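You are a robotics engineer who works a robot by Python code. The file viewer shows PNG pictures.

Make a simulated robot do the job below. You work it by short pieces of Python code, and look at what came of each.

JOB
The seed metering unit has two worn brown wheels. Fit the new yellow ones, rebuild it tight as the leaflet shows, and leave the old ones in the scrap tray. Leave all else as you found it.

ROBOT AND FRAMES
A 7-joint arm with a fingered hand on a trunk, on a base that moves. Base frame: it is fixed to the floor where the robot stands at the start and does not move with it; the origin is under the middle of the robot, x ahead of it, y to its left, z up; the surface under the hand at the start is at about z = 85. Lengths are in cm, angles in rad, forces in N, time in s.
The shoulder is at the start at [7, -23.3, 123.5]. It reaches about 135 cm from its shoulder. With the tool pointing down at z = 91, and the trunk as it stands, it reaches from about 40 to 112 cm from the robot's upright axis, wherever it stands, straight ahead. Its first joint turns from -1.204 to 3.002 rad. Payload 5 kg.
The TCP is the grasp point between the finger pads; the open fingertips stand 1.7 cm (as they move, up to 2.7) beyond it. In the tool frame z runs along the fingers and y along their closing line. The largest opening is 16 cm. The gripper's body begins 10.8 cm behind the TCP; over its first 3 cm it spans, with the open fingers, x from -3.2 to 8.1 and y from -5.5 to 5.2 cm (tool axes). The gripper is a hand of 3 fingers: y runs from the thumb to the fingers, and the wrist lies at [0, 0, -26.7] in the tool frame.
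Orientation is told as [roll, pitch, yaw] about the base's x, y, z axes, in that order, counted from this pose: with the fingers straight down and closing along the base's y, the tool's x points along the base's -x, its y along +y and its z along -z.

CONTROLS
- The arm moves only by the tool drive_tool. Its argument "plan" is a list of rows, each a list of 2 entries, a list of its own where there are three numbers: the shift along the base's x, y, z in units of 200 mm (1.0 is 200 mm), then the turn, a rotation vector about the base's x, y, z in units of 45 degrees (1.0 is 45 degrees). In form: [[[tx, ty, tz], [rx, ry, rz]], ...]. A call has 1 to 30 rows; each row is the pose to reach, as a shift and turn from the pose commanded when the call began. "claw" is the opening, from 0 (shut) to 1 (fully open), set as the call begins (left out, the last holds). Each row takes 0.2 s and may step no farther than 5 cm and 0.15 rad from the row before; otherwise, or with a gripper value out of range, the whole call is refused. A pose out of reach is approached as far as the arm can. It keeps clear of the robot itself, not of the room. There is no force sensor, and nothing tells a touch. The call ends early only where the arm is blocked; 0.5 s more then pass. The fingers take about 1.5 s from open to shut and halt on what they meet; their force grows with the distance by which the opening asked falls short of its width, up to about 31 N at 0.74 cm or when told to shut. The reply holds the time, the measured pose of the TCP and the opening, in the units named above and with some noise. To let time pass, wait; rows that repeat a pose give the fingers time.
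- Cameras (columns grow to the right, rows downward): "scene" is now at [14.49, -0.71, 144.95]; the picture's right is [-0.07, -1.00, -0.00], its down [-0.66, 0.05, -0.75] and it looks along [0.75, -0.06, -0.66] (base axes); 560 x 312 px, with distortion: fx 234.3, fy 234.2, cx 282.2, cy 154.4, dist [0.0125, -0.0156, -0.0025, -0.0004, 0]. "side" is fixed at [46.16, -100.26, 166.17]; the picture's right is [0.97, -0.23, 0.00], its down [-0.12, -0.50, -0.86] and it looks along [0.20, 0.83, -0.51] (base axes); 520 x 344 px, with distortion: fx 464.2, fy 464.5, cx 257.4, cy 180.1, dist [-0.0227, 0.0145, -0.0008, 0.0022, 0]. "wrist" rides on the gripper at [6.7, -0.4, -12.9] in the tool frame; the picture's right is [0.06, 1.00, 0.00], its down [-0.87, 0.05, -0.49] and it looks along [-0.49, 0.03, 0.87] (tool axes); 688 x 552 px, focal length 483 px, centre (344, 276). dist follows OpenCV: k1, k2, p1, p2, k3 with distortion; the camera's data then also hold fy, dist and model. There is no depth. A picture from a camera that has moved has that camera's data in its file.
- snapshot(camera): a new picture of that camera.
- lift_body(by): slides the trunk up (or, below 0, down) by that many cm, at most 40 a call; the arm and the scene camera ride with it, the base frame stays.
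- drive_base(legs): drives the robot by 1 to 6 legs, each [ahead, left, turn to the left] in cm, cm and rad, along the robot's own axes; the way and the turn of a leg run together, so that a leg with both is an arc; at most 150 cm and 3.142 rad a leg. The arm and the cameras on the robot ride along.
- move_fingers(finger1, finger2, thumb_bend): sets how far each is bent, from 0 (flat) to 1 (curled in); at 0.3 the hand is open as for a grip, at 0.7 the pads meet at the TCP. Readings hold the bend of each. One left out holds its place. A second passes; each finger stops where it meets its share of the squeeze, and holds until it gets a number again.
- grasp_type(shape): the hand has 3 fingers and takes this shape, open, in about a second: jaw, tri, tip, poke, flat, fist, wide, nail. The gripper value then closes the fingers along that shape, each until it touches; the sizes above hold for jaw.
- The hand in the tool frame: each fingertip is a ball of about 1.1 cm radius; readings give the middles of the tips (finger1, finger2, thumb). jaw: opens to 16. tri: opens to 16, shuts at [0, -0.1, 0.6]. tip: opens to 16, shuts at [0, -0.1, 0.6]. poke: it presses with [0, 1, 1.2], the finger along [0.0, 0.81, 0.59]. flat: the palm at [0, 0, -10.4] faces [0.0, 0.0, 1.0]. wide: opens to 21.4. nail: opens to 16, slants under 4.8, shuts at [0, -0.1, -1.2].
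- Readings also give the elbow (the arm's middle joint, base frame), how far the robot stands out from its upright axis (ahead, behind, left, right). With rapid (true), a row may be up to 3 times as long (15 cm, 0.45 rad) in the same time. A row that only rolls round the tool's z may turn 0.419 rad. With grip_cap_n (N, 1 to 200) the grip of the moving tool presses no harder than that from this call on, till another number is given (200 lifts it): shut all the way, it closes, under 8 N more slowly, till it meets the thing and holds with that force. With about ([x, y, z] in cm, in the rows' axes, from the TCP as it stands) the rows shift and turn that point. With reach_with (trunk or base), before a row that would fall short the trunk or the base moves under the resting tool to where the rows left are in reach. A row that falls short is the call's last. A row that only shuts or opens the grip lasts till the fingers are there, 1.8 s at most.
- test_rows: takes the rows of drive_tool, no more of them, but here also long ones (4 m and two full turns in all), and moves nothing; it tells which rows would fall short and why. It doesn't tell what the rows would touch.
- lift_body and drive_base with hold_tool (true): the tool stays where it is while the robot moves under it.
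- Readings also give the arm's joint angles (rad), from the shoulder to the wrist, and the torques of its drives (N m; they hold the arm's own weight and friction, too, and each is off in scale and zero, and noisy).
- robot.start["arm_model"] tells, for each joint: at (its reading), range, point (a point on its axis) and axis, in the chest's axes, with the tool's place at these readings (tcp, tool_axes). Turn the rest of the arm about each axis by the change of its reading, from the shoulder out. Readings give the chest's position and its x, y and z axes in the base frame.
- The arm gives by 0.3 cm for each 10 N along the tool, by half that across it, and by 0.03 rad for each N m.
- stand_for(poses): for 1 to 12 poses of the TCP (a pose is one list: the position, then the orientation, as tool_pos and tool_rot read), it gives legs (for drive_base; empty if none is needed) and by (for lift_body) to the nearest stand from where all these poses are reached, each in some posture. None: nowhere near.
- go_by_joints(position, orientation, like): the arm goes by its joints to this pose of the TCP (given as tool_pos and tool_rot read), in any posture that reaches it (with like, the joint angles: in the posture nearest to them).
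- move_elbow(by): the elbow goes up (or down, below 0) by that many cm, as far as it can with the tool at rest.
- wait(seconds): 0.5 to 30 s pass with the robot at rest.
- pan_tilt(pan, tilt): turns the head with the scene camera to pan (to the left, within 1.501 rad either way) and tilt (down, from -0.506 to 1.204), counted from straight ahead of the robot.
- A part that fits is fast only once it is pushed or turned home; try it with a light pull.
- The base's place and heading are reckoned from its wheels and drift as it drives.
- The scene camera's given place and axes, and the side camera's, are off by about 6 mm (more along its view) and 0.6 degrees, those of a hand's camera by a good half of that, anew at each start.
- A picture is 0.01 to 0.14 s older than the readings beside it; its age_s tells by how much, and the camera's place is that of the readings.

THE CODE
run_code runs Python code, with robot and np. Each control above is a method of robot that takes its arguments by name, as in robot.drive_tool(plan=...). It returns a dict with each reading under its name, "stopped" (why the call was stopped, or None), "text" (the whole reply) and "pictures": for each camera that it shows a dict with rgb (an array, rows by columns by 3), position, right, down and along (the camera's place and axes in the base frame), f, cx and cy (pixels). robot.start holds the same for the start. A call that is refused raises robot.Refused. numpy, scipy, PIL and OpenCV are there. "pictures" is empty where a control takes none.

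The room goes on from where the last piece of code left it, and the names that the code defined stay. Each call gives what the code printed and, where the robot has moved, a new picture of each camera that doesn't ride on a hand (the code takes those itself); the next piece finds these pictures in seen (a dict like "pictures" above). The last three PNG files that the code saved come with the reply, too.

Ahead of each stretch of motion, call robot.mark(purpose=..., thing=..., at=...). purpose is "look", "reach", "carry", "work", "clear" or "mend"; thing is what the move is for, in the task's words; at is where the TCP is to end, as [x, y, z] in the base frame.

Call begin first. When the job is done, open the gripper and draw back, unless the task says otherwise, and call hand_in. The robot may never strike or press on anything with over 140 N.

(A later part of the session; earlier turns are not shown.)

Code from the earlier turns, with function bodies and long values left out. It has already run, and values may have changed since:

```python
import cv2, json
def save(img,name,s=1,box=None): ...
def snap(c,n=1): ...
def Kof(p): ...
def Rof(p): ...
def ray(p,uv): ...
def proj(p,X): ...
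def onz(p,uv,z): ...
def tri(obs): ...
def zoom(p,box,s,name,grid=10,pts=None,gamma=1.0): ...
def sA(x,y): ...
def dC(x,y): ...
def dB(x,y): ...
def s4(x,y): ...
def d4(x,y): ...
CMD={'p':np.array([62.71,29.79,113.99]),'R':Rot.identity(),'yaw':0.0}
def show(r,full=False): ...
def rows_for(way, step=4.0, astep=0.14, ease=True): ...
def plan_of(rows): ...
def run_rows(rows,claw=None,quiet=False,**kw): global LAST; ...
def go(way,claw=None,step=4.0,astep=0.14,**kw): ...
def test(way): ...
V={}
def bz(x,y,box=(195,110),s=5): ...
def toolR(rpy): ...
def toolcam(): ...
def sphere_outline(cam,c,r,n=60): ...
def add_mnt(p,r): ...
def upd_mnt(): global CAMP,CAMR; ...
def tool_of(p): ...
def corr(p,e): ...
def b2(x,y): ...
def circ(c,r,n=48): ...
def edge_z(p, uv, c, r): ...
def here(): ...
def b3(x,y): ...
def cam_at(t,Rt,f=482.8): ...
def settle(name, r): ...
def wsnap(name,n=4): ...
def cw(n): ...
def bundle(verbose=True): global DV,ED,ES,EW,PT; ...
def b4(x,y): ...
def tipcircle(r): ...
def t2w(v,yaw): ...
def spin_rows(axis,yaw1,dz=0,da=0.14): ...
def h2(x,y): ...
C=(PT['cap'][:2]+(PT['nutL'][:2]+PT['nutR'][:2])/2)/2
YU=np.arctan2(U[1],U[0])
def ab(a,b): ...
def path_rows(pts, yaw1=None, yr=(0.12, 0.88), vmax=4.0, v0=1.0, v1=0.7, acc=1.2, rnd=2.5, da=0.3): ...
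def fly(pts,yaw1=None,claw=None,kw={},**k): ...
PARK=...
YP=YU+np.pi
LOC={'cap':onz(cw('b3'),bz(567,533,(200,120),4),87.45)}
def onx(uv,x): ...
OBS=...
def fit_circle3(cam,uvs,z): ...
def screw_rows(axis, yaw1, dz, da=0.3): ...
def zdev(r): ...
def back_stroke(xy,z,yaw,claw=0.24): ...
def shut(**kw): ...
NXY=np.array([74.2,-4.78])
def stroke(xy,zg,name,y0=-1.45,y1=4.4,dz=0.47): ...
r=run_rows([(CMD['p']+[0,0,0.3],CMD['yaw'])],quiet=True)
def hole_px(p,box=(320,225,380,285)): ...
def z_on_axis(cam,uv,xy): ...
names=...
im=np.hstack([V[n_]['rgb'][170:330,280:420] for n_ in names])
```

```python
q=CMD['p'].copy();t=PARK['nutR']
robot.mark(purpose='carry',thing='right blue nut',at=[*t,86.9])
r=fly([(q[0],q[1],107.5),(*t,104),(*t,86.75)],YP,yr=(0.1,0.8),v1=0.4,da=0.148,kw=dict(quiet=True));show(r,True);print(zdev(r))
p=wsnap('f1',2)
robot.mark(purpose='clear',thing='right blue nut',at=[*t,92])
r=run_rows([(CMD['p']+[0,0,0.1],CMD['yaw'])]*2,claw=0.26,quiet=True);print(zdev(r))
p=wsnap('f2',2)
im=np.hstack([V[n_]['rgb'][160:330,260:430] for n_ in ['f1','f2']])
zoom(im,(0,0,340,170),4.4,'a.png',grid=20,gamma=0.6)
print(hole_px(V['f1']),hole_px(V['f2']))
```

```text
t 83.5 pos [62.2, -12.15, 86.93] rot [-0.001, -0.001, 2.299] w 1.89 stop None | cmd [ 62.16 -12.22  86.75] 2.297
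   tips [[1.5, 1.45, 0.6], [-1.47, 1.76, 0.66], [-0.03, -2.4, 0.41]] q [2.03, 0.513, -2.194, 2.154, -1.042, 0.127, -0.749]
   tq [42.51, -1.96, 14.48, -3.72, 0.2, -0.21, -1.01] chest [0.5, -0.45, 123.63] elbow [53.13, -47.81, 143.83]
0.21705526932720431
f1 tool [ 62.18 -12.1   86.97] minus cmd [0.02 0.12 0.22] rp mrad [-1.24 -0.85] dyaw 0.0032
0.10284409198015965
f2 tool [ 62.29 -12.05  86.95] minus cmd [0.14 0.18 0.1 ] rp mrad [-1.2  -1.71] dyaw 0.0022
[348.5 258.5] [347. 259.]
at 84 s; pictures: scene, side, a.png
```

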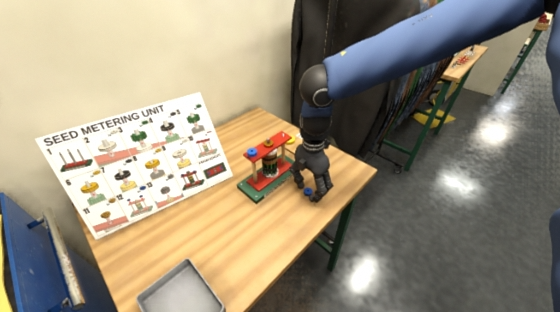

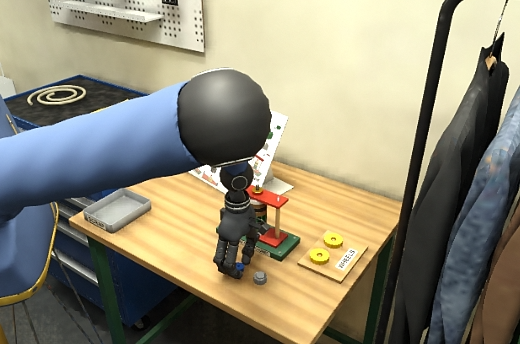

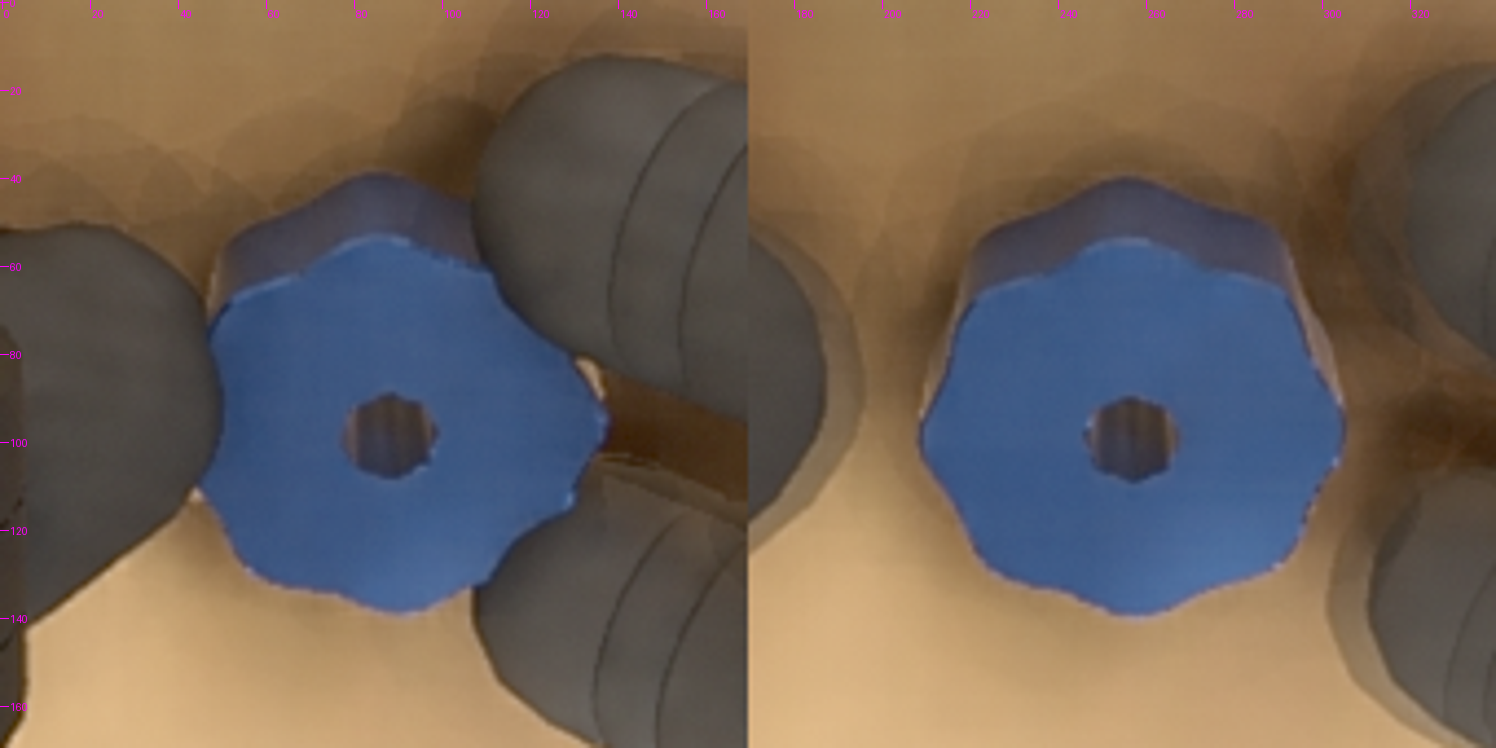

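```python
LOC['nutR']=onz(cw('f2'),hole_px(V['f2']),86.65);print(LOC)
q=CMD['p'].copy();n=PT['nutL'];NXY=n[:2]+np.array([-0.05,0])
robot.mark(purpose='reach',thing='left blue nut',at=[n[0],n[1],102.25])
r=fly([(q[0],q[1],106),(*NXY,109),(*NXY,102.17)],-1.2,claw=0.27,yr=(0.08,0.9),da=0.148,rnd=4,v1=0.5,kw=dict(quiet=True));show(r,True)
print([l for l in r['text'].split('\n') if 'allow' in l])
p=wsnap('g1',2);zoom(p,(200,120,520,400),4,'a.png',grid=20,gamma=0.7)
print(onz(cw('g1'),hole_px(p),101.85))
```

```text
{'cap': array([ 66.56, -16.91,  87.36]), 'nutR': array([ 62.15, -11.98,  86.65])}
t 90.5 pos [65.75, 4.73, 102.23] rot [0.001, 0.0, -1.202] w 4.26 stop None | cmd [ 65.62   4.89 102.17] -1.2
   tips [[1.45, 3.2, 0.53], [-1.57, 3.24, 0.59], [-0.05, -3.39, 0.43]] q [2.107, 0.279, -1.922, 1.943, -1.206, 0.405, 2.847]
   tq [46.96, 2.24, 14.48, -8.32, -0.06, -0.17, -0.91] chest [0.58, -0.31, 123.49] elbow [54.96, -35.15, 150.45]
["joints allow a turn about the tool's z of: [0.175, -6.109]"]
g1 tool [ 65.66   4.8  102.29] minus cmd [ 0.04 -0.09  0.12] rp mrad [ 0.73 -0.57] dyaw -0.0002
[ 65.65   4.94 101.85]
at 91 s; pictures: scene, side, a.png
```

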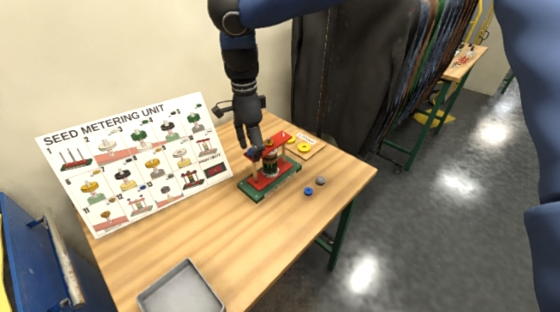

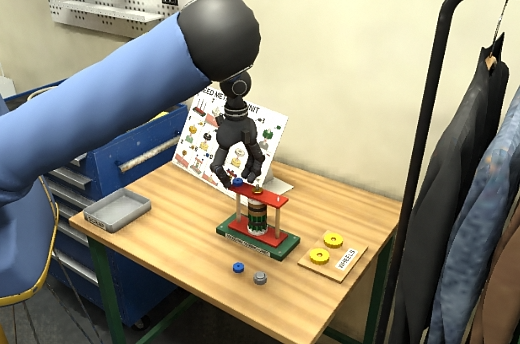

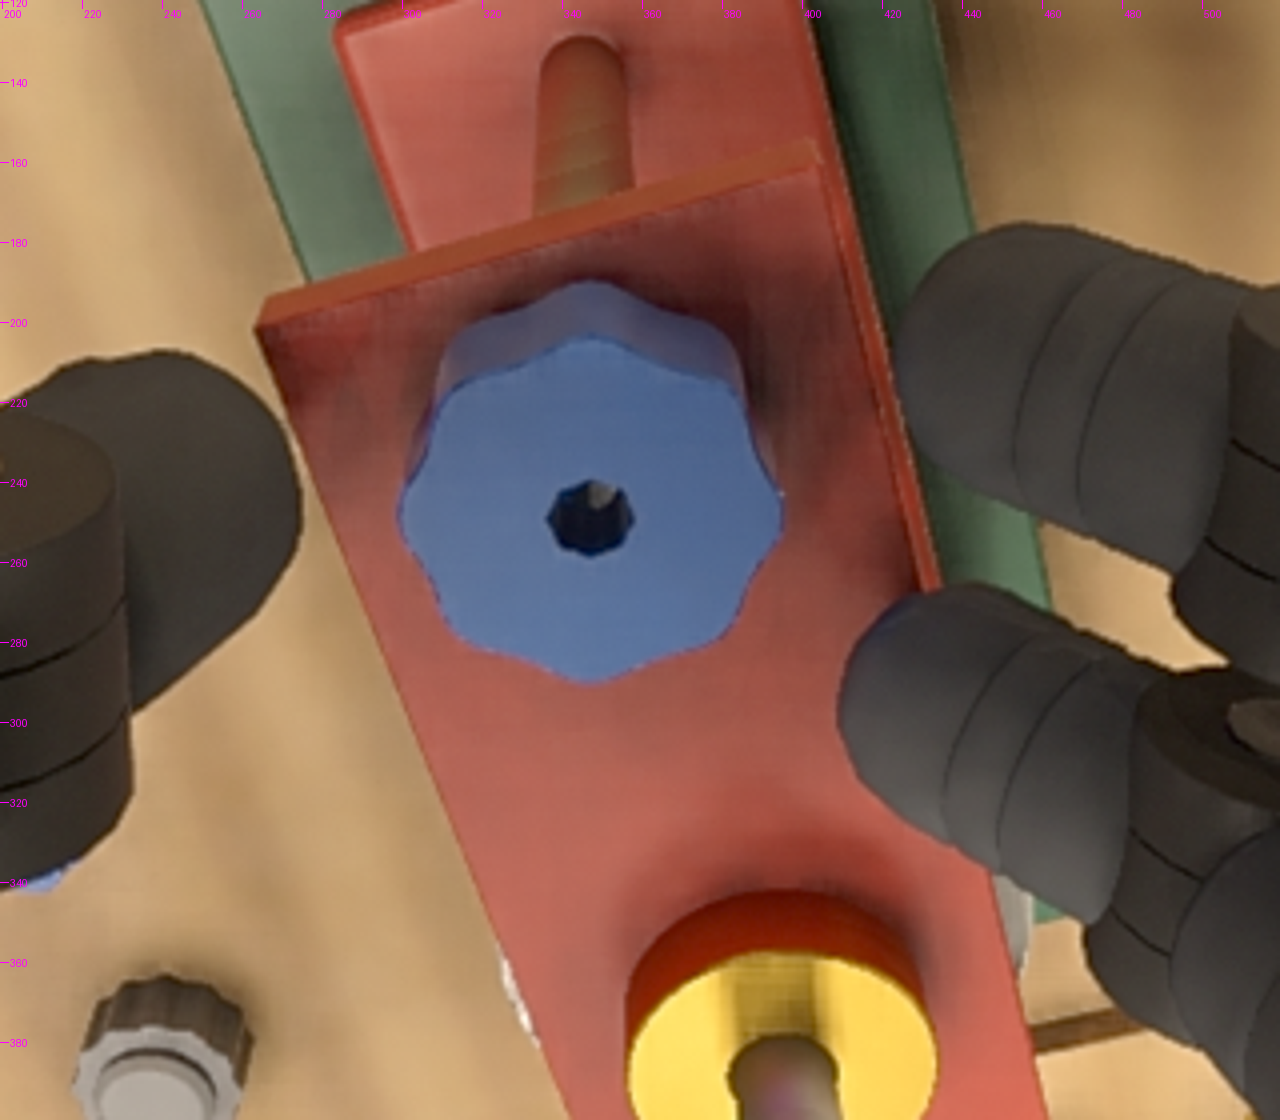

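```python
robot.mark(purpose='work',thing='left blue nut',at=[n[0],n[1],102.9])
NXY=NXY+np.array([0,0.04])
r=shut();c,R_=tipcircle(r);print('grip',c,R_,zdev(r))
assert R_<2.55
r=run_rows(screw_rows(CMD['p'][:2]+t2w(c,CMD['yaw'])*0.5,4.72,0.12,da=0.4),quiet=True);show(r,True);print(zdev(r))
names=[]
for k,(zg,dz) in enumerate([(102.2,0.12),(102.25,0.12),(102.25,0.5)]):
    d=stroke(NXY,zg,'h%d'%k,-1.2,4.72,dz);names+=['h%da'%k,'h%db'%k]
for n_ in names: print(n_,hole_px(V[n_]),round(z_on_axis(cw(n_),hole_px(V[n_]),PT['nutL']),2))
im=np.hstack([V[n_]['rgb'][170:330,280:420] for n_ in names[-4:]])
zoom(im,(0,0,im.shape[1],160),1500/im.shape[1],'a.png',grid=20,gamma=0.6)
```

```text
grip [-0.   -0.11] 2.3128649099148153 0.07831319219850741
t 96.1 pos [65.73, 4.74, 102.26] rot [-0.006, 0.004, -1.56] w 2.04 stop None | cmd [ 65.62   4.88 102.29] 4.72
   tips [[1.51, 1.57, 0.56], [-1.53, 1.55, 0.61], [0.01, -2.24, 0.32]] q [2.482, 0.035, -2.442, 1.983, -0.515, 0.574, -2.88]
   tq [43.54, 10.84, 8.28, -13.02, 0.74, -0.7, -0.7] chest [0.53, -0.27, 123.48] elbow [43.6, -22.88, 166.37]
0.12113221014371334
grip [ 0.02 -0.19] 2.28 0.07
h0a tool [ 65.73   4.99 102.27] minus cmd [0.12 0.05 0.07] rp mrad [1.25 4.02] dyaw 0.0036
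t 107.7 zdev 0.06 tq [43.63, 10.63, 10.13, -15.57, 0.79, -0.57, -0.99] q [2.461, 0.056, -2.407, 1.981, -0.571, 0.564, -2.892] (array([ 0.04, -0.16]), np.float64(2.311790876024602))
h0b tool [ 65.73   4.98 102.38] minus cmd [0.11 0.05 0.06] rp mrad [0.18 0.5 ] dyaw 0.0015
grip [-0.15 -0.05] 2.35 0.12
h1a tool [ 65.61   4.94 102.37] minus cmd [-0.    0.01  0.12] rp mrad [-1.59  0.91] dyaw 0.0044
t 118.5 zdev 0.11 tq [44.49, 10.39, 9.18, -12.63, 0.74, -0.97, -1.12] q [2.468, 0.049, -2.416, 1.984, -0.555, 0.564, -2.89] (array([-0.06, -0.02]), np.float64(2.2616074550780367))
h1b tool [ 65.62   4.95 102.48] minus cmd [0.   0.02 0.11] rp mrad [1.98 0.22] dyaw 0.0049
grip [-0.11 -0.12] 2.33 0.1
h2a tool [ 65.67   4.9  102.35] minus cmd [ 0.05 -0.03  0.1 ] rp mrad [-0.39  1.62] dyaw 0.0045
t 128.4 zdev -0.27 tq [52.21, 10.08, 14.06, -18.04, 0.87, -0.51, -1.07] q [2.449, 0.073, -2.379, 1.984, -0.609, 0.557, -2.908] (array([-0.04, -0.01]), np.float64(2.288960736589865))
h2b tool [ 65.53   4.91 102.48] minus cmd [-0.09 -0.03 -0.27] rp mrad [0.79 0.11] dyaw 0.0073
h0a [345. 254.] 101.81
h0b [345.5 253. ] 101.79
h1a [346.5 254. ] 101.9
h1b [348.5 255.5] 102.12
h2a [346. 256.] 102.12
h2b [349. 255.] 102.15
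at 128 s; pictures: scene, side, a.png
```

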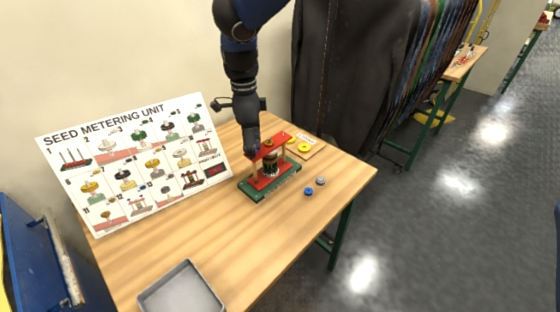

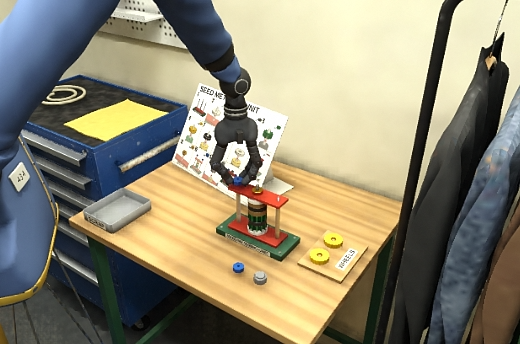

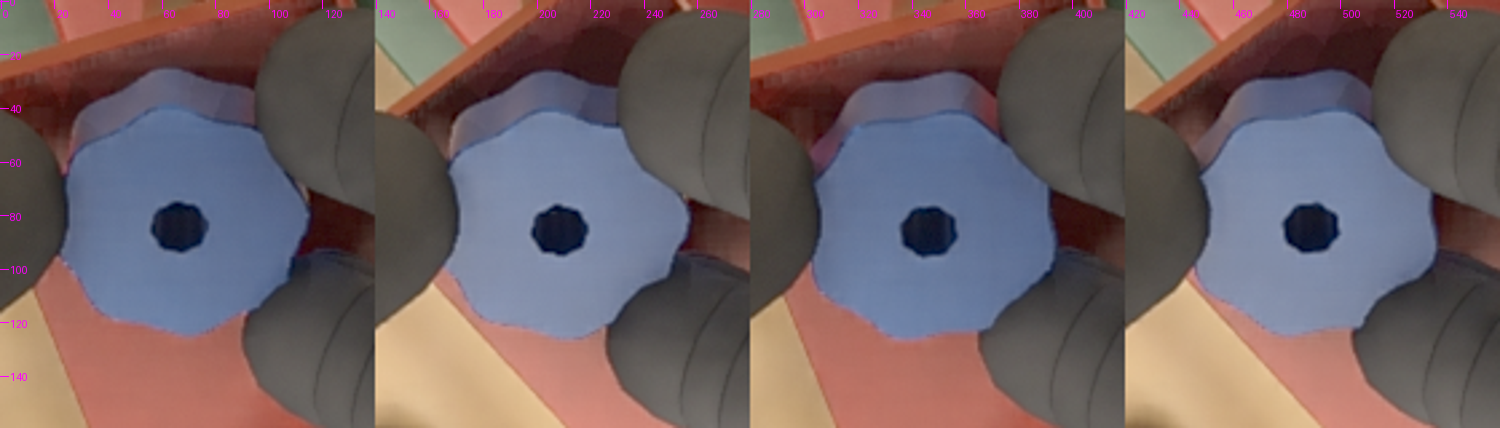

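```python
d=stroke(NXY,102.3,'h3',-1.2,4.72,0.55)
for n_ in ['h3a','h3b']: print(n_,hole_px(V[n_]),round(z_on_axis(cw(n_),hole_px(V[n_]),PT['nutL']),2))
im=np.hstack([V[n_]['rgb'][170:330,280:420] for n_ in ['h3a','h3b']])
zoom(im,(0,0,im.shape[1],160),4,'a.png',grid=20,gamma=0.6)
zoom(snap('side',6),(215,155,285,215),14,'b.png',grid=5,gamma=0.6)
```

```text
grip [-0.04 -0.07] 2.43 0.25
h3a tool [ 65.6    5.01 102.55] minus cmd [-0.02  0.08  0.25] rp mrad [-0.42  2.16] dyaw 0.0007
t 138.4 zdev 0.2 tq [43.7, 10.4, 9.03, -11.75, -0.07, 0.01, -1.16] q [2.459, 0.07, -2.389, 1.979, -0.593, 0.572, -2.901] (array([-0.19, -0.07]), np.float64(2.285268177271408))
h3b tool [ 65.6    4.99 103.05] minus cmd [-0.02  0.06  0.2 ] rp mrad [-2.05  1.64] dyaw 0.0012
h3a [346. 258.] 102.2
h3b [348.5 259. ] 102.83
at 138 s; pictures: scene, side, a.png, b.png
```

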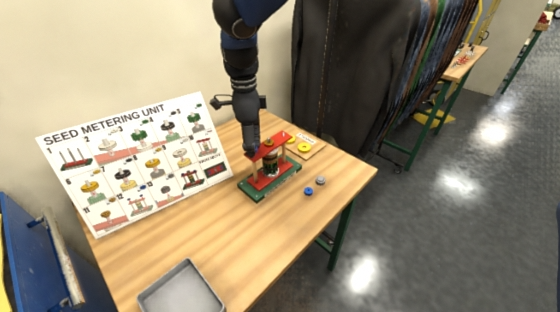

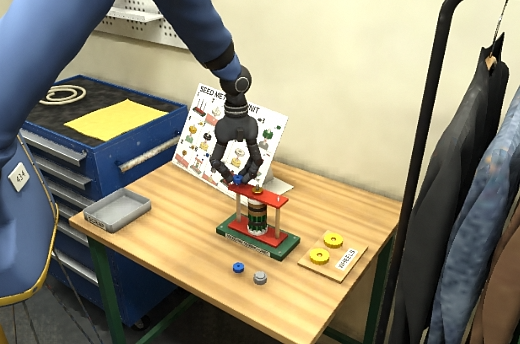

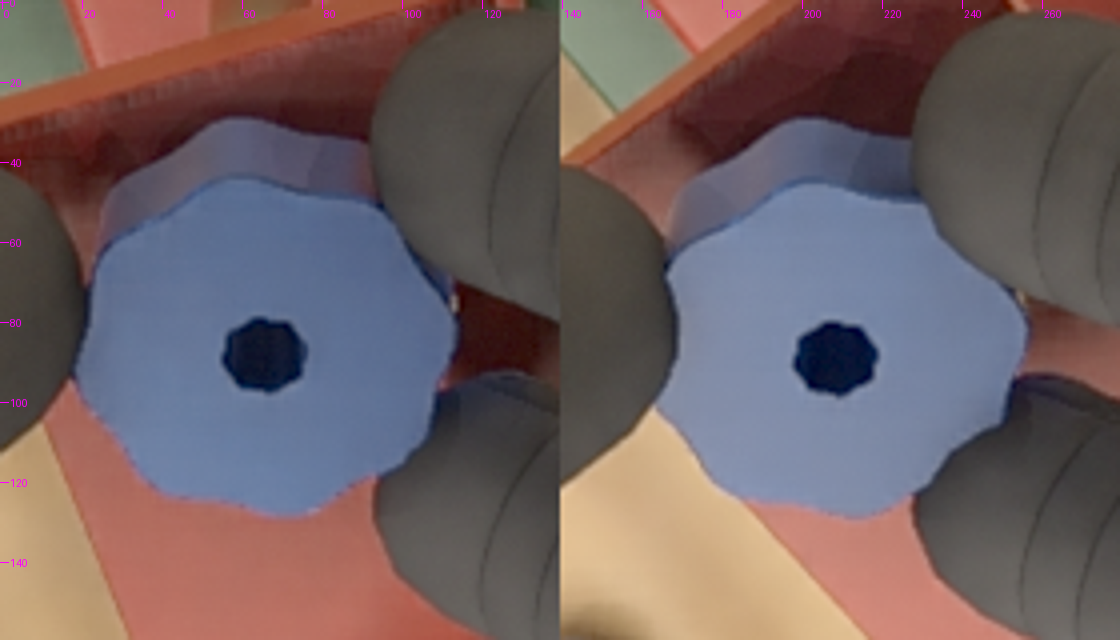

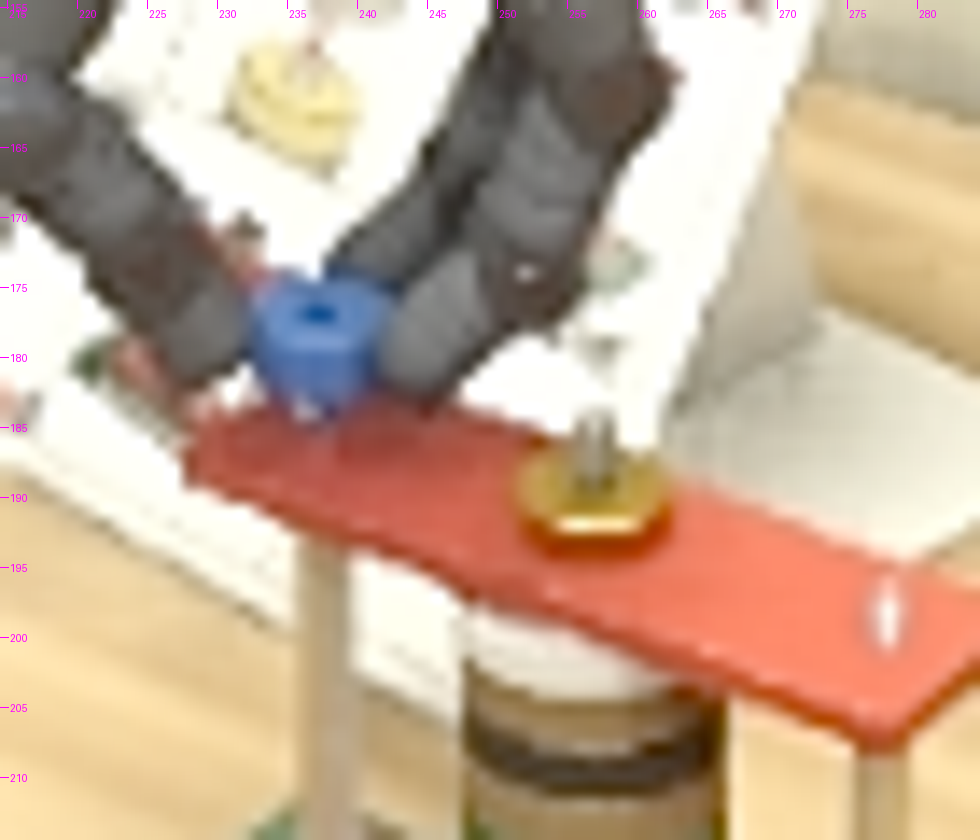

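```python
PARK.update(nutL=ab(-4.4,-13.85),bush=ab(-13.5,-14),black=ab(-20.5,-14),plate=ab(-0.7,-13.85))
q=CMD['p'].copy();t=PARK['nutL']
robot.mark(purpose='carry',thing='left blue nut',at=[*t,86.9])
r=fly([(q[0],q[1],107.5),(*t,104),(*t,86.72)],YP,yr=(0.1,0.8),v1=0.4,da=0.148,kw=dict(quiet=True));show(r,True);print(zdev(r))
p=wsnap('i1',2)
robot.mark(purpose='clear',thing='left blue nut',at=[*t,92])
r=run_rows([(CMD['p']+[0,0,0.1],CMD['yaw'])]*2,claw=0.26,quiet=True);print(zdev(r))
p=wsnap('i2',2)
im=np.hstack([V[n_]['rgb'][160:330,260:430] for n_ in ['i1','i2']])
zoom(im,(0,0,340,170),4.4,'a.png',grid=20,gamma=0.6)
print(hole_px(V['i1']),hole_px(V['i2']))
LOC['nutL']=onz(cw('i2'),hole_px(V['i2']),86.65);print(LOC)
```

```text
t 143.3 pos [56.74, -5.73, 86.89] rot [-0.004, -0.002, 2.296] w 1.91 stop None | cmd [56.69 -5.84 86.72] 2.297
   tips [[1.48, 1.49, 0.66], [-1.49, 1.81, 0.66], [0.09, -2.29, 0.57]] q [2.075, 0.37, -2.211, 2.241, -0.948, 0.11, -0.543]
   tq [43.79, 0.17, 11.11, -3.81, 0.24, -0.06, -1.09] chest [0.57, -0.42, 123.41] elbow [54.86, -40.77, 147.65]
0.1776436649554114
i1 tool [56.75 -5.7  86.9 ] minus cmd [0.06 0.14 0.18] rp mrad [-3.38 -2.21] dyaw 0.0005
0.07673816629670682
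i2 tool [56.76 -5.7  86.9 ] minus cmd [0.07 0.15 0.08] rp mrad [-3.43 -2.08] dyaw 0.0015
[347.5 258.5] [345.  259.5]
{'cap': array([ 66.56, -16.91,  87.36]), 'nutR': array([ 62.15, -11.98,  86.65]), 'nutL': array([56.68, -5.59, 86.65])}
at 144 s; pictures: scene, side, a.png
```

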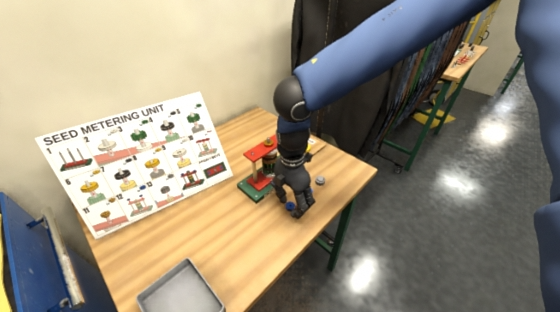

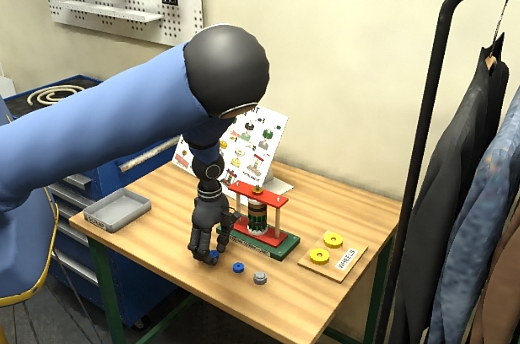

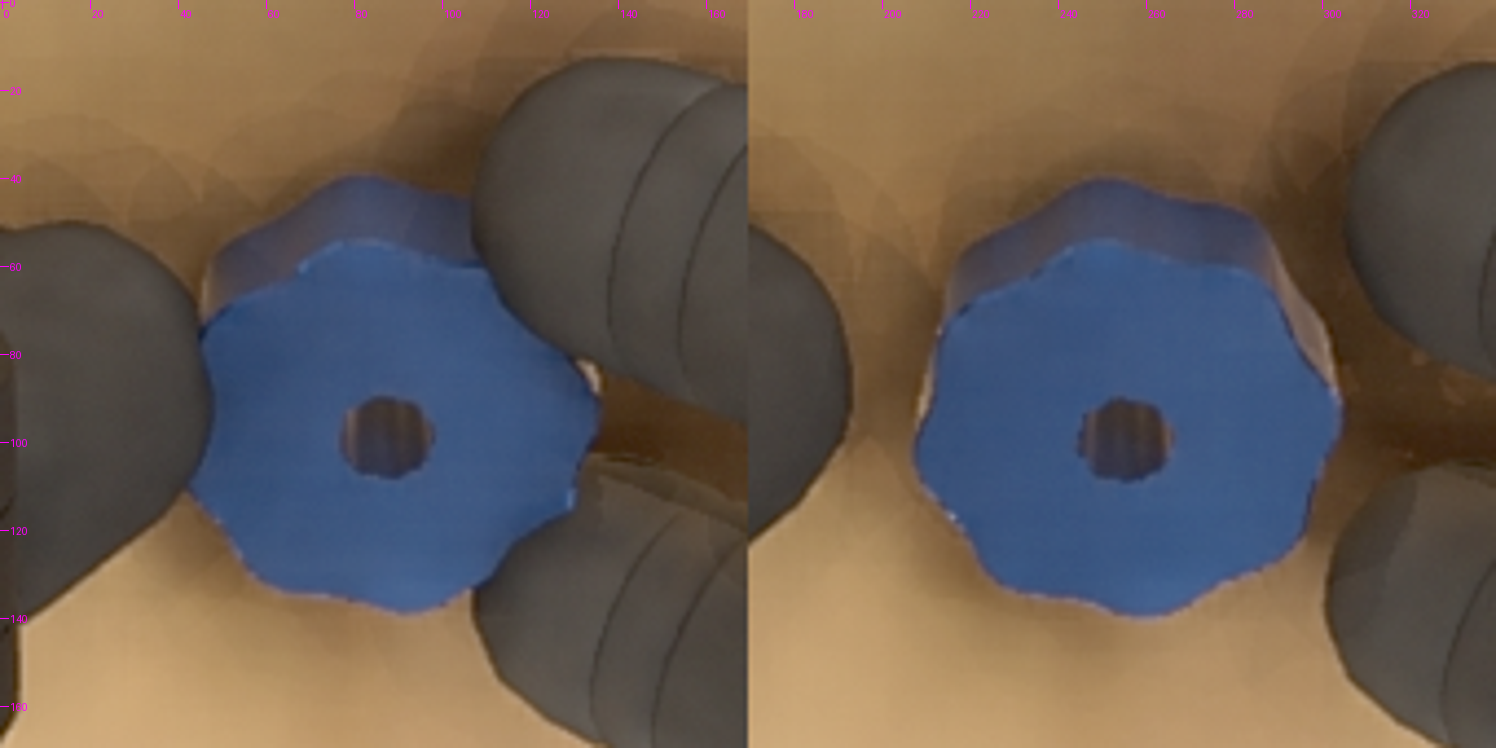

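```python
q=CMD['p'].copy();YQ=YU+np.pi/2
robot.mark(purpose='reach',thing='brass bush',at=[*C,102.1])
r=fly([(q[0],q[1],106),(*(C-[0.05,0]),108.5),(*(C-[0.05,0]),102.05)],YQ,claw=0.26,yr=(0.2,0.85),da=0.148,rnd=4,v1=0.4,kw=dict(quiet=True));show(r,True)
p=wsnap('j1',2);zoom(p,(200,120,520,400),4,'a.png',grid=20,gamma=0.7,pts=proj(cw('j1'),np.vstack([circ([*C,101.15],1.5),[[*C,102.5]]])))
```

```text
t 148.0 pos [69.94, 0.14, 102.06] rot [-0.001, 0.004, 0.728] w 4.11 stop None | cmd [ 69.92   0.06 102.05] 0.726
   tips [[1.49, 3.08, 0.56], [-1.48, 3.2, 0.59], [0.11, -3.23, 0.55]] q [2.159, 0.312, -2.046, 1.894, -1.14, 0.44, 0.817]
   tq [48.79, 3.02, 13.37, -8.98, 0.28, -0.3, -1.03] chest [0.62, -0.37, 123.44] elbow [53.3, -37.39, 152.6]
j1 tool [ 69.93   0.18 102.14] minus cmd [0.01 0.12 0.09] rp mrad [-1.31  3.33] dyaw 0.0007
at 148 s; pictures: scene, side, a.png
```

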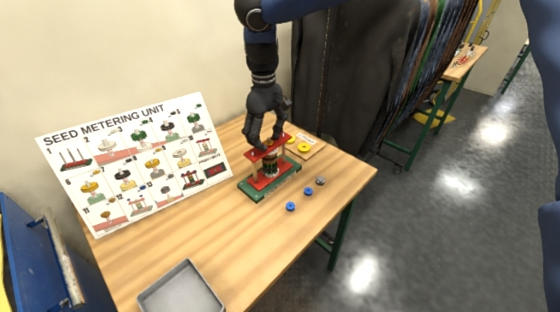

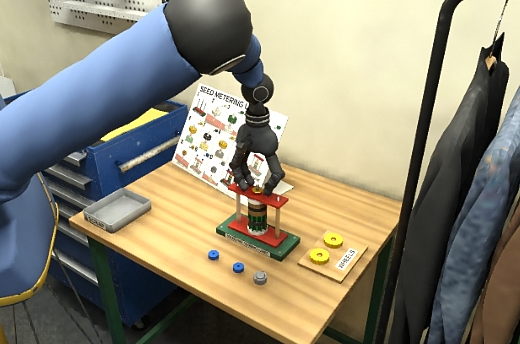

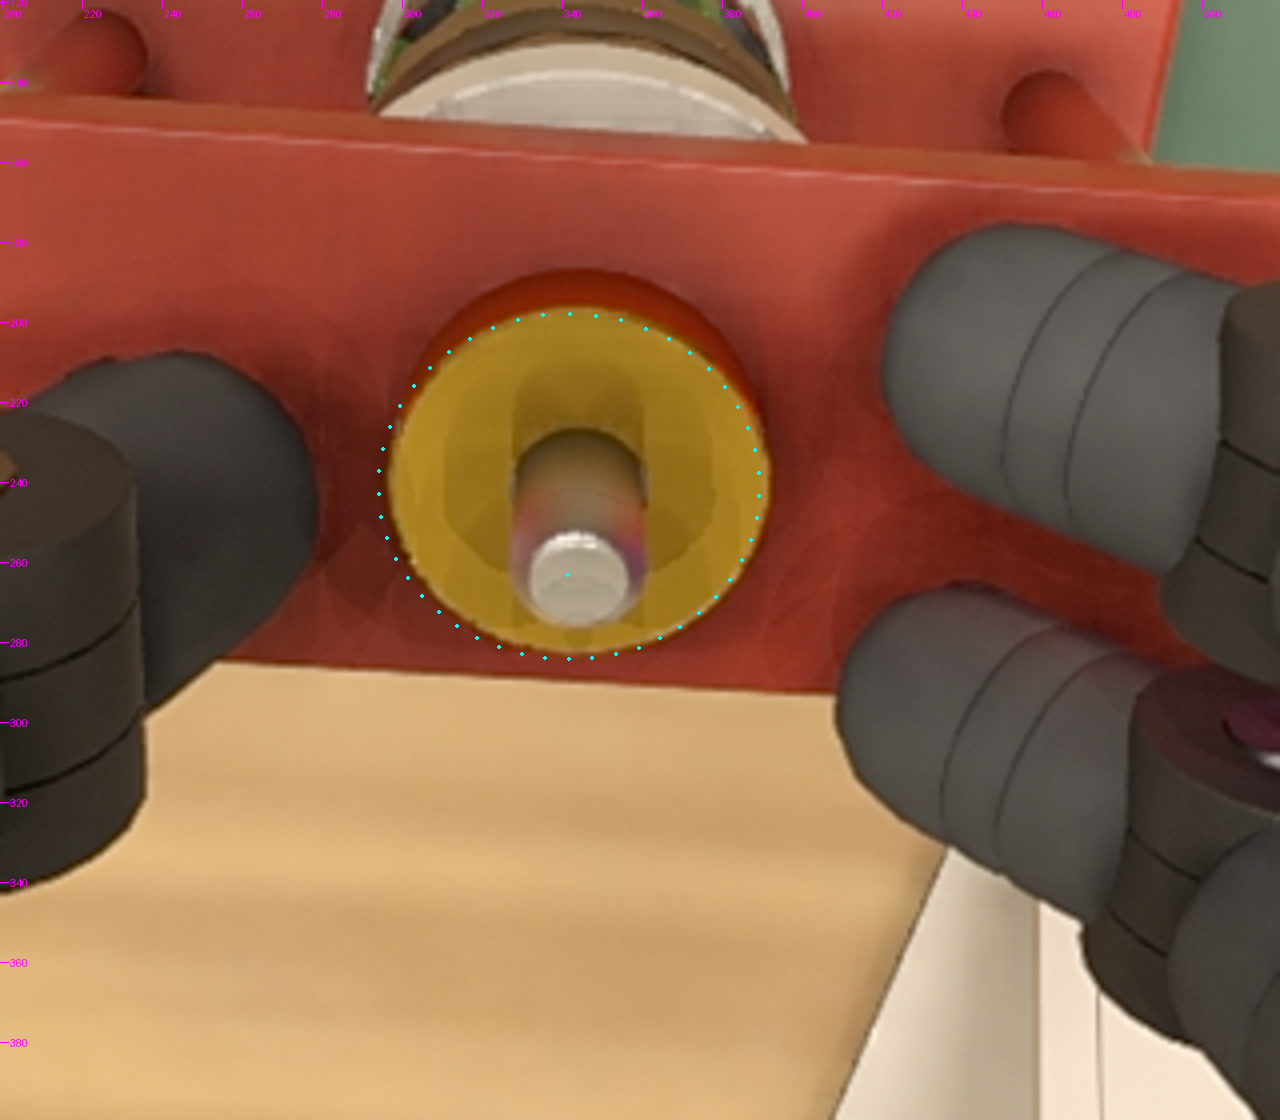

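```python
r=shut(grip_cap_n=12);show(r,True);print(tipcircle(r),zdev(r))
p=wsnap('j2',2)
robot.mark(purpose='carry',thing='brass bush',at=[*PARK['bush'],87])
r=run_rows([(CMD['p']+[0,0,z],CMD['yaw']) for z in(0.3,0.8)],quiet=True);show(r,True);print(tipcircle(r),zdev(r))
p=wsnap('j3',2)
im=np.hstack([V[n_]['rgb'][160:330,260:430] for n_ in ['j2','j3']])
zoom(im,(0,0,340,170),4.4,'a.png',grid=20,gamma=0.6)
zoom(snap('side',6),(225,160,295,220),14,'b.png',grid=5,gamma=0.6)
```

```text
t 149.9 pos [69.99, 0.09, 102.28] rot [-0.002, 0.002, 0.728] w 1.79 stop None | cmd [ 69.92   0.06 102.05] 0.726
   tips [[1.48, 1.69, 0.59], [-1.51, 1.5, 0.66], [0.06, -2.44, 0.46]] q [2.161, 0.312, -2.044, 1.894, -1.14, 0.44, 0.817]
   tq [48.24, 1.85, 13.34, -8.63, -0.13, -0.1, -1.07] chest [0.61, -0.37, 123.44] elbow [53.3, -37.39, 152.6]
(array([ 0.1 , -0.14]), np.float64(2.297202466806927)) 0.218142429824411
j2 tool [ 69.97   0.09 102.27] minus cmd [0.05 0.03 0.22] rp mrad [-1.56  2.  ] dyaw 0.0009
t 150.8 pos [70.07, 0.08, 103.0] rot [-0.001, 0.002, 0.728] w 1.29 stop None | cmd [ 69.92   0.06 102.85] 0.726
   tips [[1.45, 1.1, 0.48], [-1.51, 0.96, 0.51], [0.0, -1.72, 0.27]] q [2.168, 0.314, -2.04, 1.89, -1.145, 0.45, 0.812]
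   tq [47.56, 2.16, 13.59, -10.29, -0.14, -0.06, -1.25] chest [0.54, -0.25, 123.58] elbow [52.93, -37.37, 153.0]
(array([0.02, 0.05]), np.float64(1.7745585478872206)) 0.23402868019275047
j3 tool [ 70.02   0.11 103.08] minus cmd [0.1  0.05 0.23] rp mrad [-1.02  1.2 ] dyaw 0.0014
at 151 s; pictures: scene, side, a.png, b.png
```

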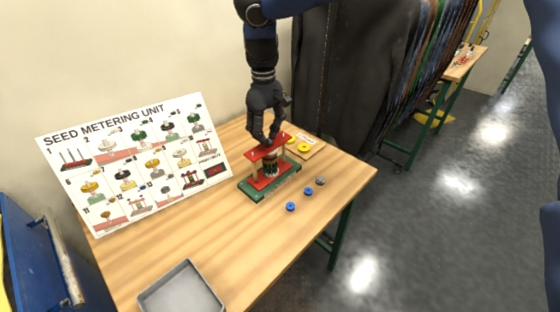

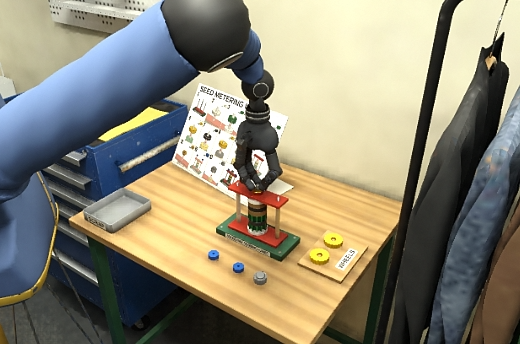

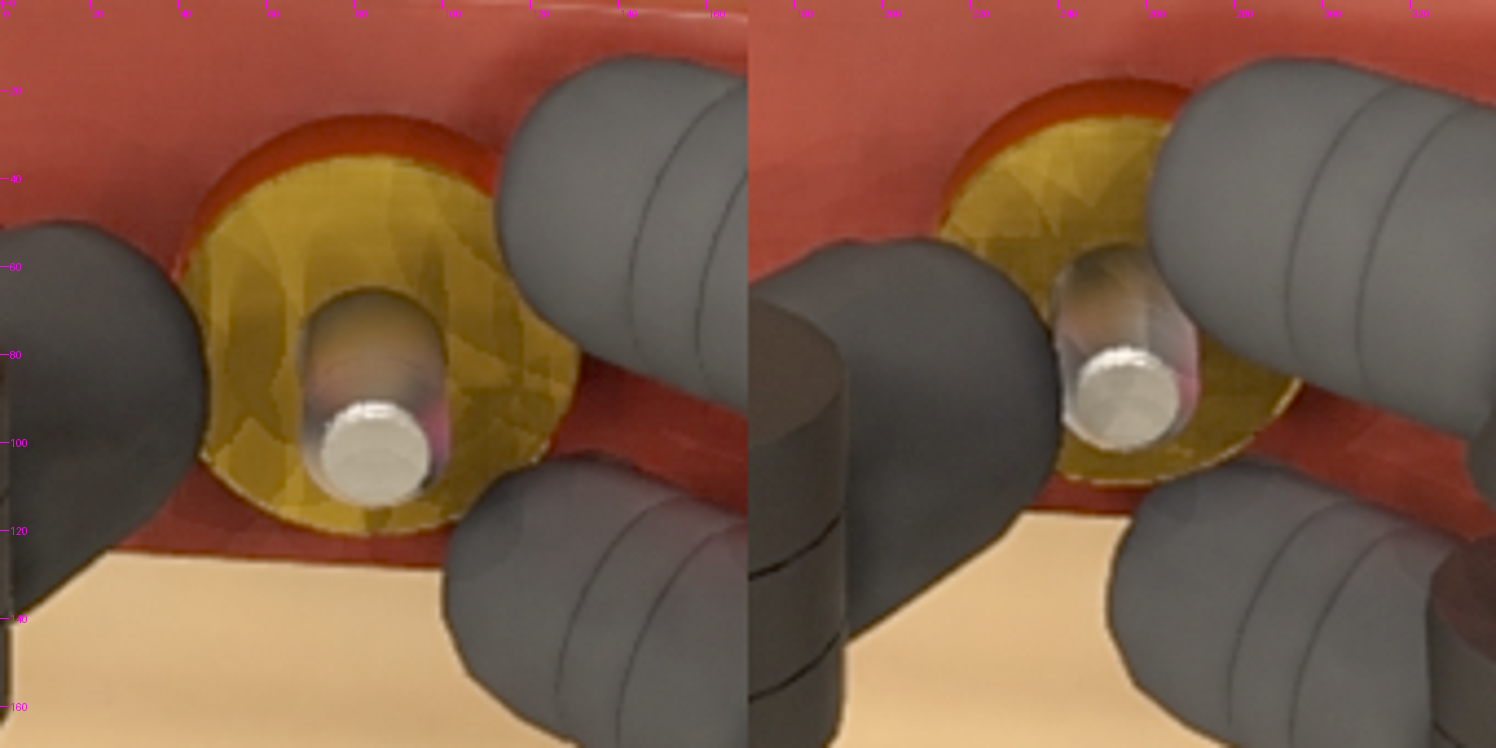

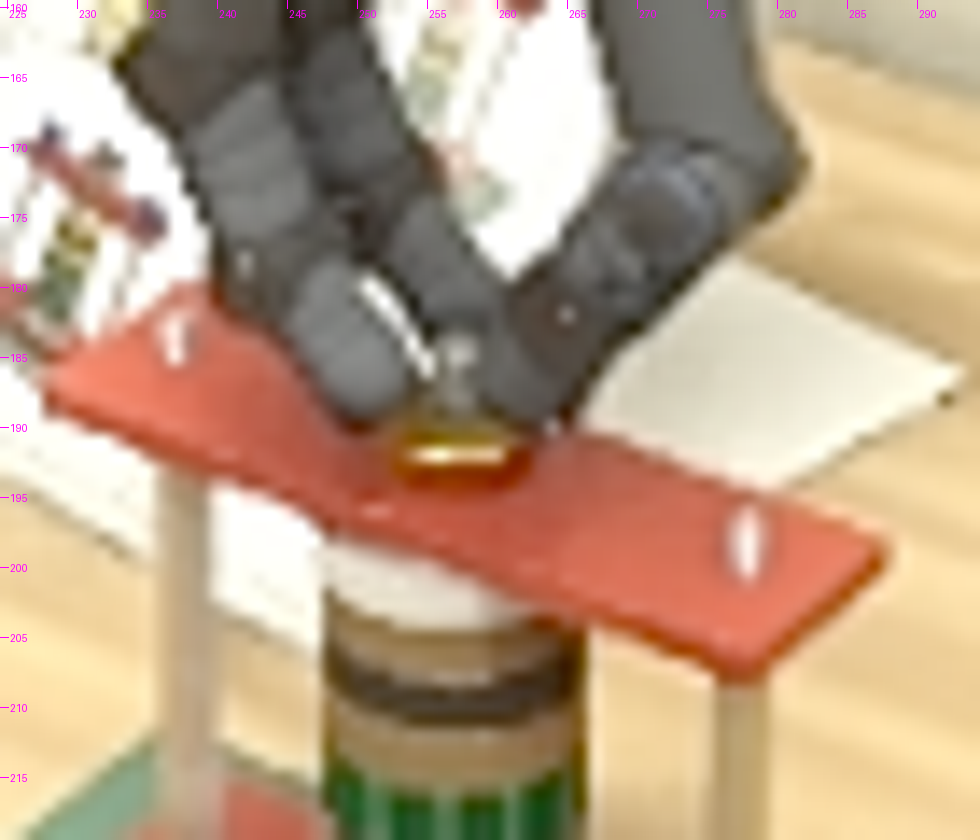

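```python
robot.mark(purpose='mend',thing='brass bush',at=[*C,104.5])
r=run_rows([(CMD['p']+[0,0,z],CMD['yaw']) for z in(0,0.8,1.8)],claw=0.26,quiet=True)
r=robot.grasp_type(shape='nail');show(r)
r=run_rows([(CMD['p'].copy(),CMD['yaw'])],claw=0.25,quiet=True);show(r,True);print(r['bend'])
p=wsnap('k1',2);save(p['rgb'],'w.png',2)
zoom(snap('side',6),(215,140,305,220),12,'b.png',grid=5,gamma=0.6)
```

```text
t 153.7 pos [69.92, 0.28, 104.8] rot [0.0, 0.0, 0.727] w 15.99 stop None | cmd [ 69.92   0.06 104.65] 0.726
   tips [[1.47, 8.86, 0.73], [-1.46, 8.88, 0.68], [-0.07, -9.1, 0.42]] q [2.192, 0.316, -2.033, 1.887, -1.152, 0.478, 0.808]
t 156.7 pos [69.92, 0.28, 104.79] rot [0.0, 0.0, 0.727] w 4.03 stop None | cmd [ 69.92   0.06 104.65] 0.726
   tips [[1.49, 3.02, -1.24], [-1.55, 3.14, -1.21], [-0.04, -3.28, -1.32]] q [2.192, 0.316, -2.033, 1.887, -1.152, 0.478, 0.808]
   tq [47.49, 1.5, 14.32, -10.02, -0.23, -0.29, -1.09] chest [0.54, -0.25, 123.62] elbow [52.39, -37.49, 153.78]
[0.64, 0.64, 0.5]
k1 tool [ 69.95   0.26 104.85] minus cmd [0.03 0.2  0.2 ] rp mrad [-0.01  0.41] dyaw 0.0011
at 157 s; pictures: scene, side, w.png, b.png
```

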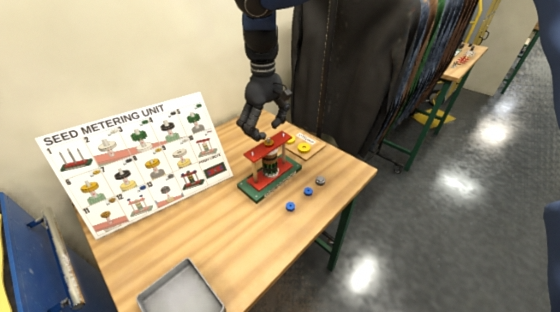

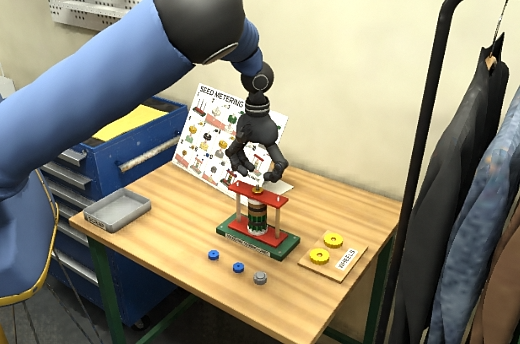

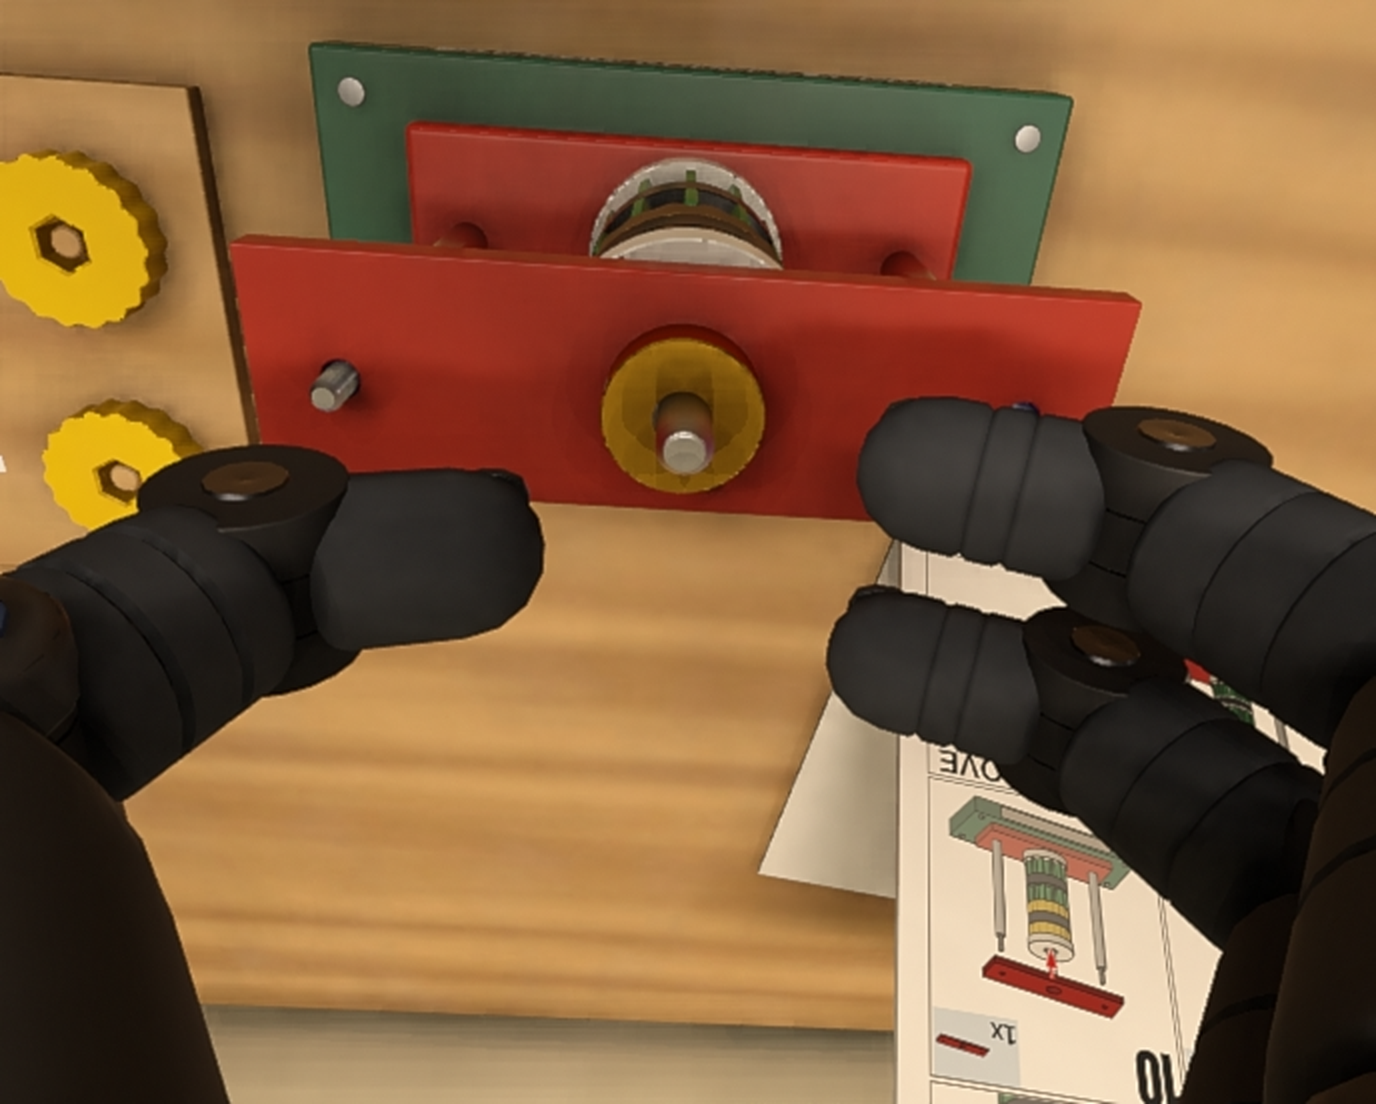

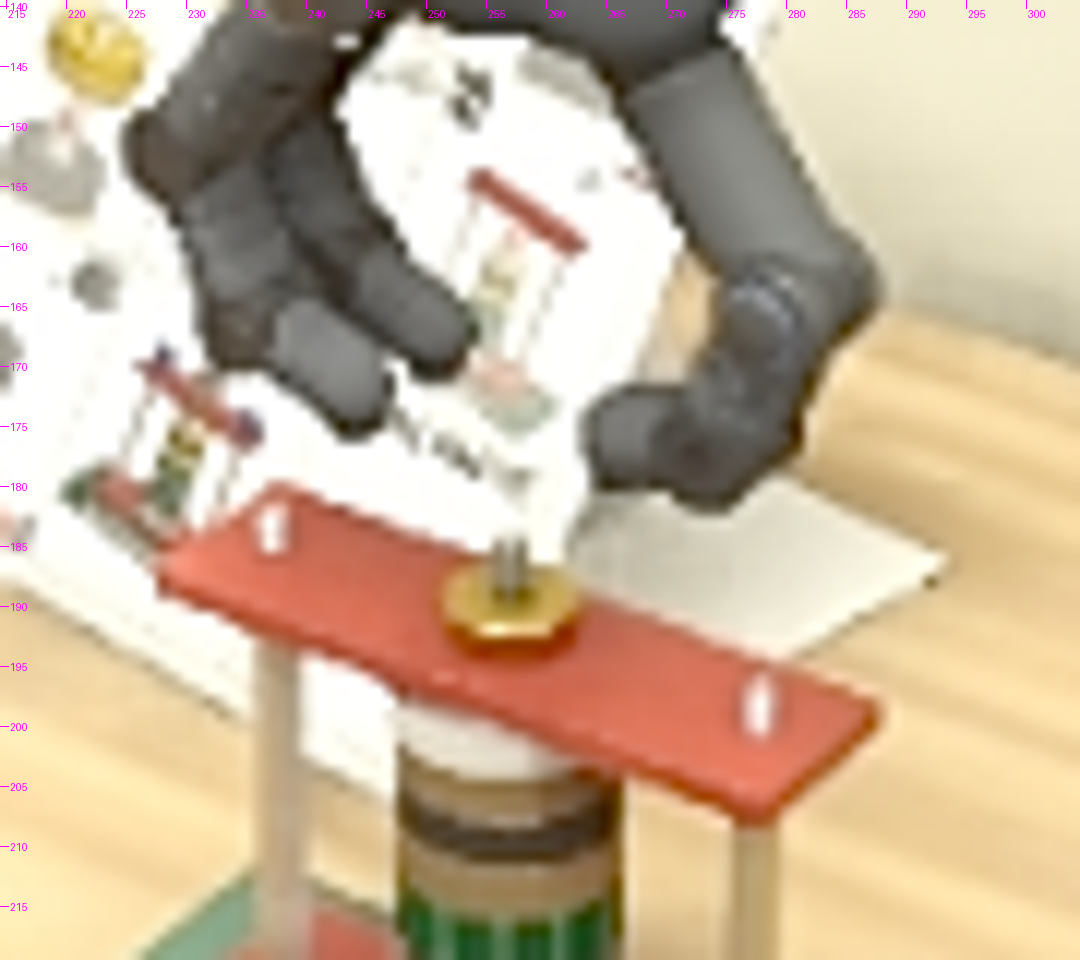

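```python
OBS+=[('k1','plFL',h2(1141,303)),('k1','plFR',h2(231,245)),('k1','scrFL',h2(1027,138)),('k1','scrFR',h2(351,92)),('k1','baseFR',h2(310,45)),('k1','y1',h2(61,244)),('k1','stud',h2(685,453)),('c1','stud',h2(516,60)),('j1','stud',bz(579,580,(200,120),4))]
OBS+=[('k1','studR',h2(323,397))]
print('studR',onz(cw('k1'),h2(323,397),101.36));OBS=OBS[:-1]
robot.mark(purpose='reach',thing='brass bush',at=[*C,100.3])
XY=C-np.array([0.04,0.1])
r=fly([(*XY,100.35)],1.45,yr=(0,0.6),da=0.148,v1=0.3,kw=dict(quiet=True));show(r,True);print(zdev(r))
p=wsnap('k2',2);zoom(p,(200,140,520,400),4,'a.png',grid=20,gamma=0.6)
zoom(snap('side',6),(215,150,305,220),12,'b.png',grid=5,gamma=0.6)
```

```text
studR [ 74.14  -4.78 101.36]
t 158.4 pos [70.03, -0.08, 100.36] rot [0.004, 0.002, 1.451] w 4.03 stop None | cmd [ 69.93  -0.04 100.35] 1.45
   tips [[1.49, 3.02, -1.24], [-1.55, 3.14, -1.21], [0.01, -3.23, -1.3]] q [2.194, 0.288, -2.129, 1.906, -1.044, 0.447, 0.115]
   tq [46.24, 3.49, 13.32, -9.4, 0.01, -0.22, -0.91] chest [0.51, -0.29, 123.36] elbow [52.54, -36.26, 153.97]
0.09822978022687323
k2 tool [ 70.01  -0.04 100.45] minus cmd [0.08 0.   0.1 ] rp mrad [3.98 1.38] dyaw 0.0015
at 158 s; pictures: scene, side, a.png, b.png
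```

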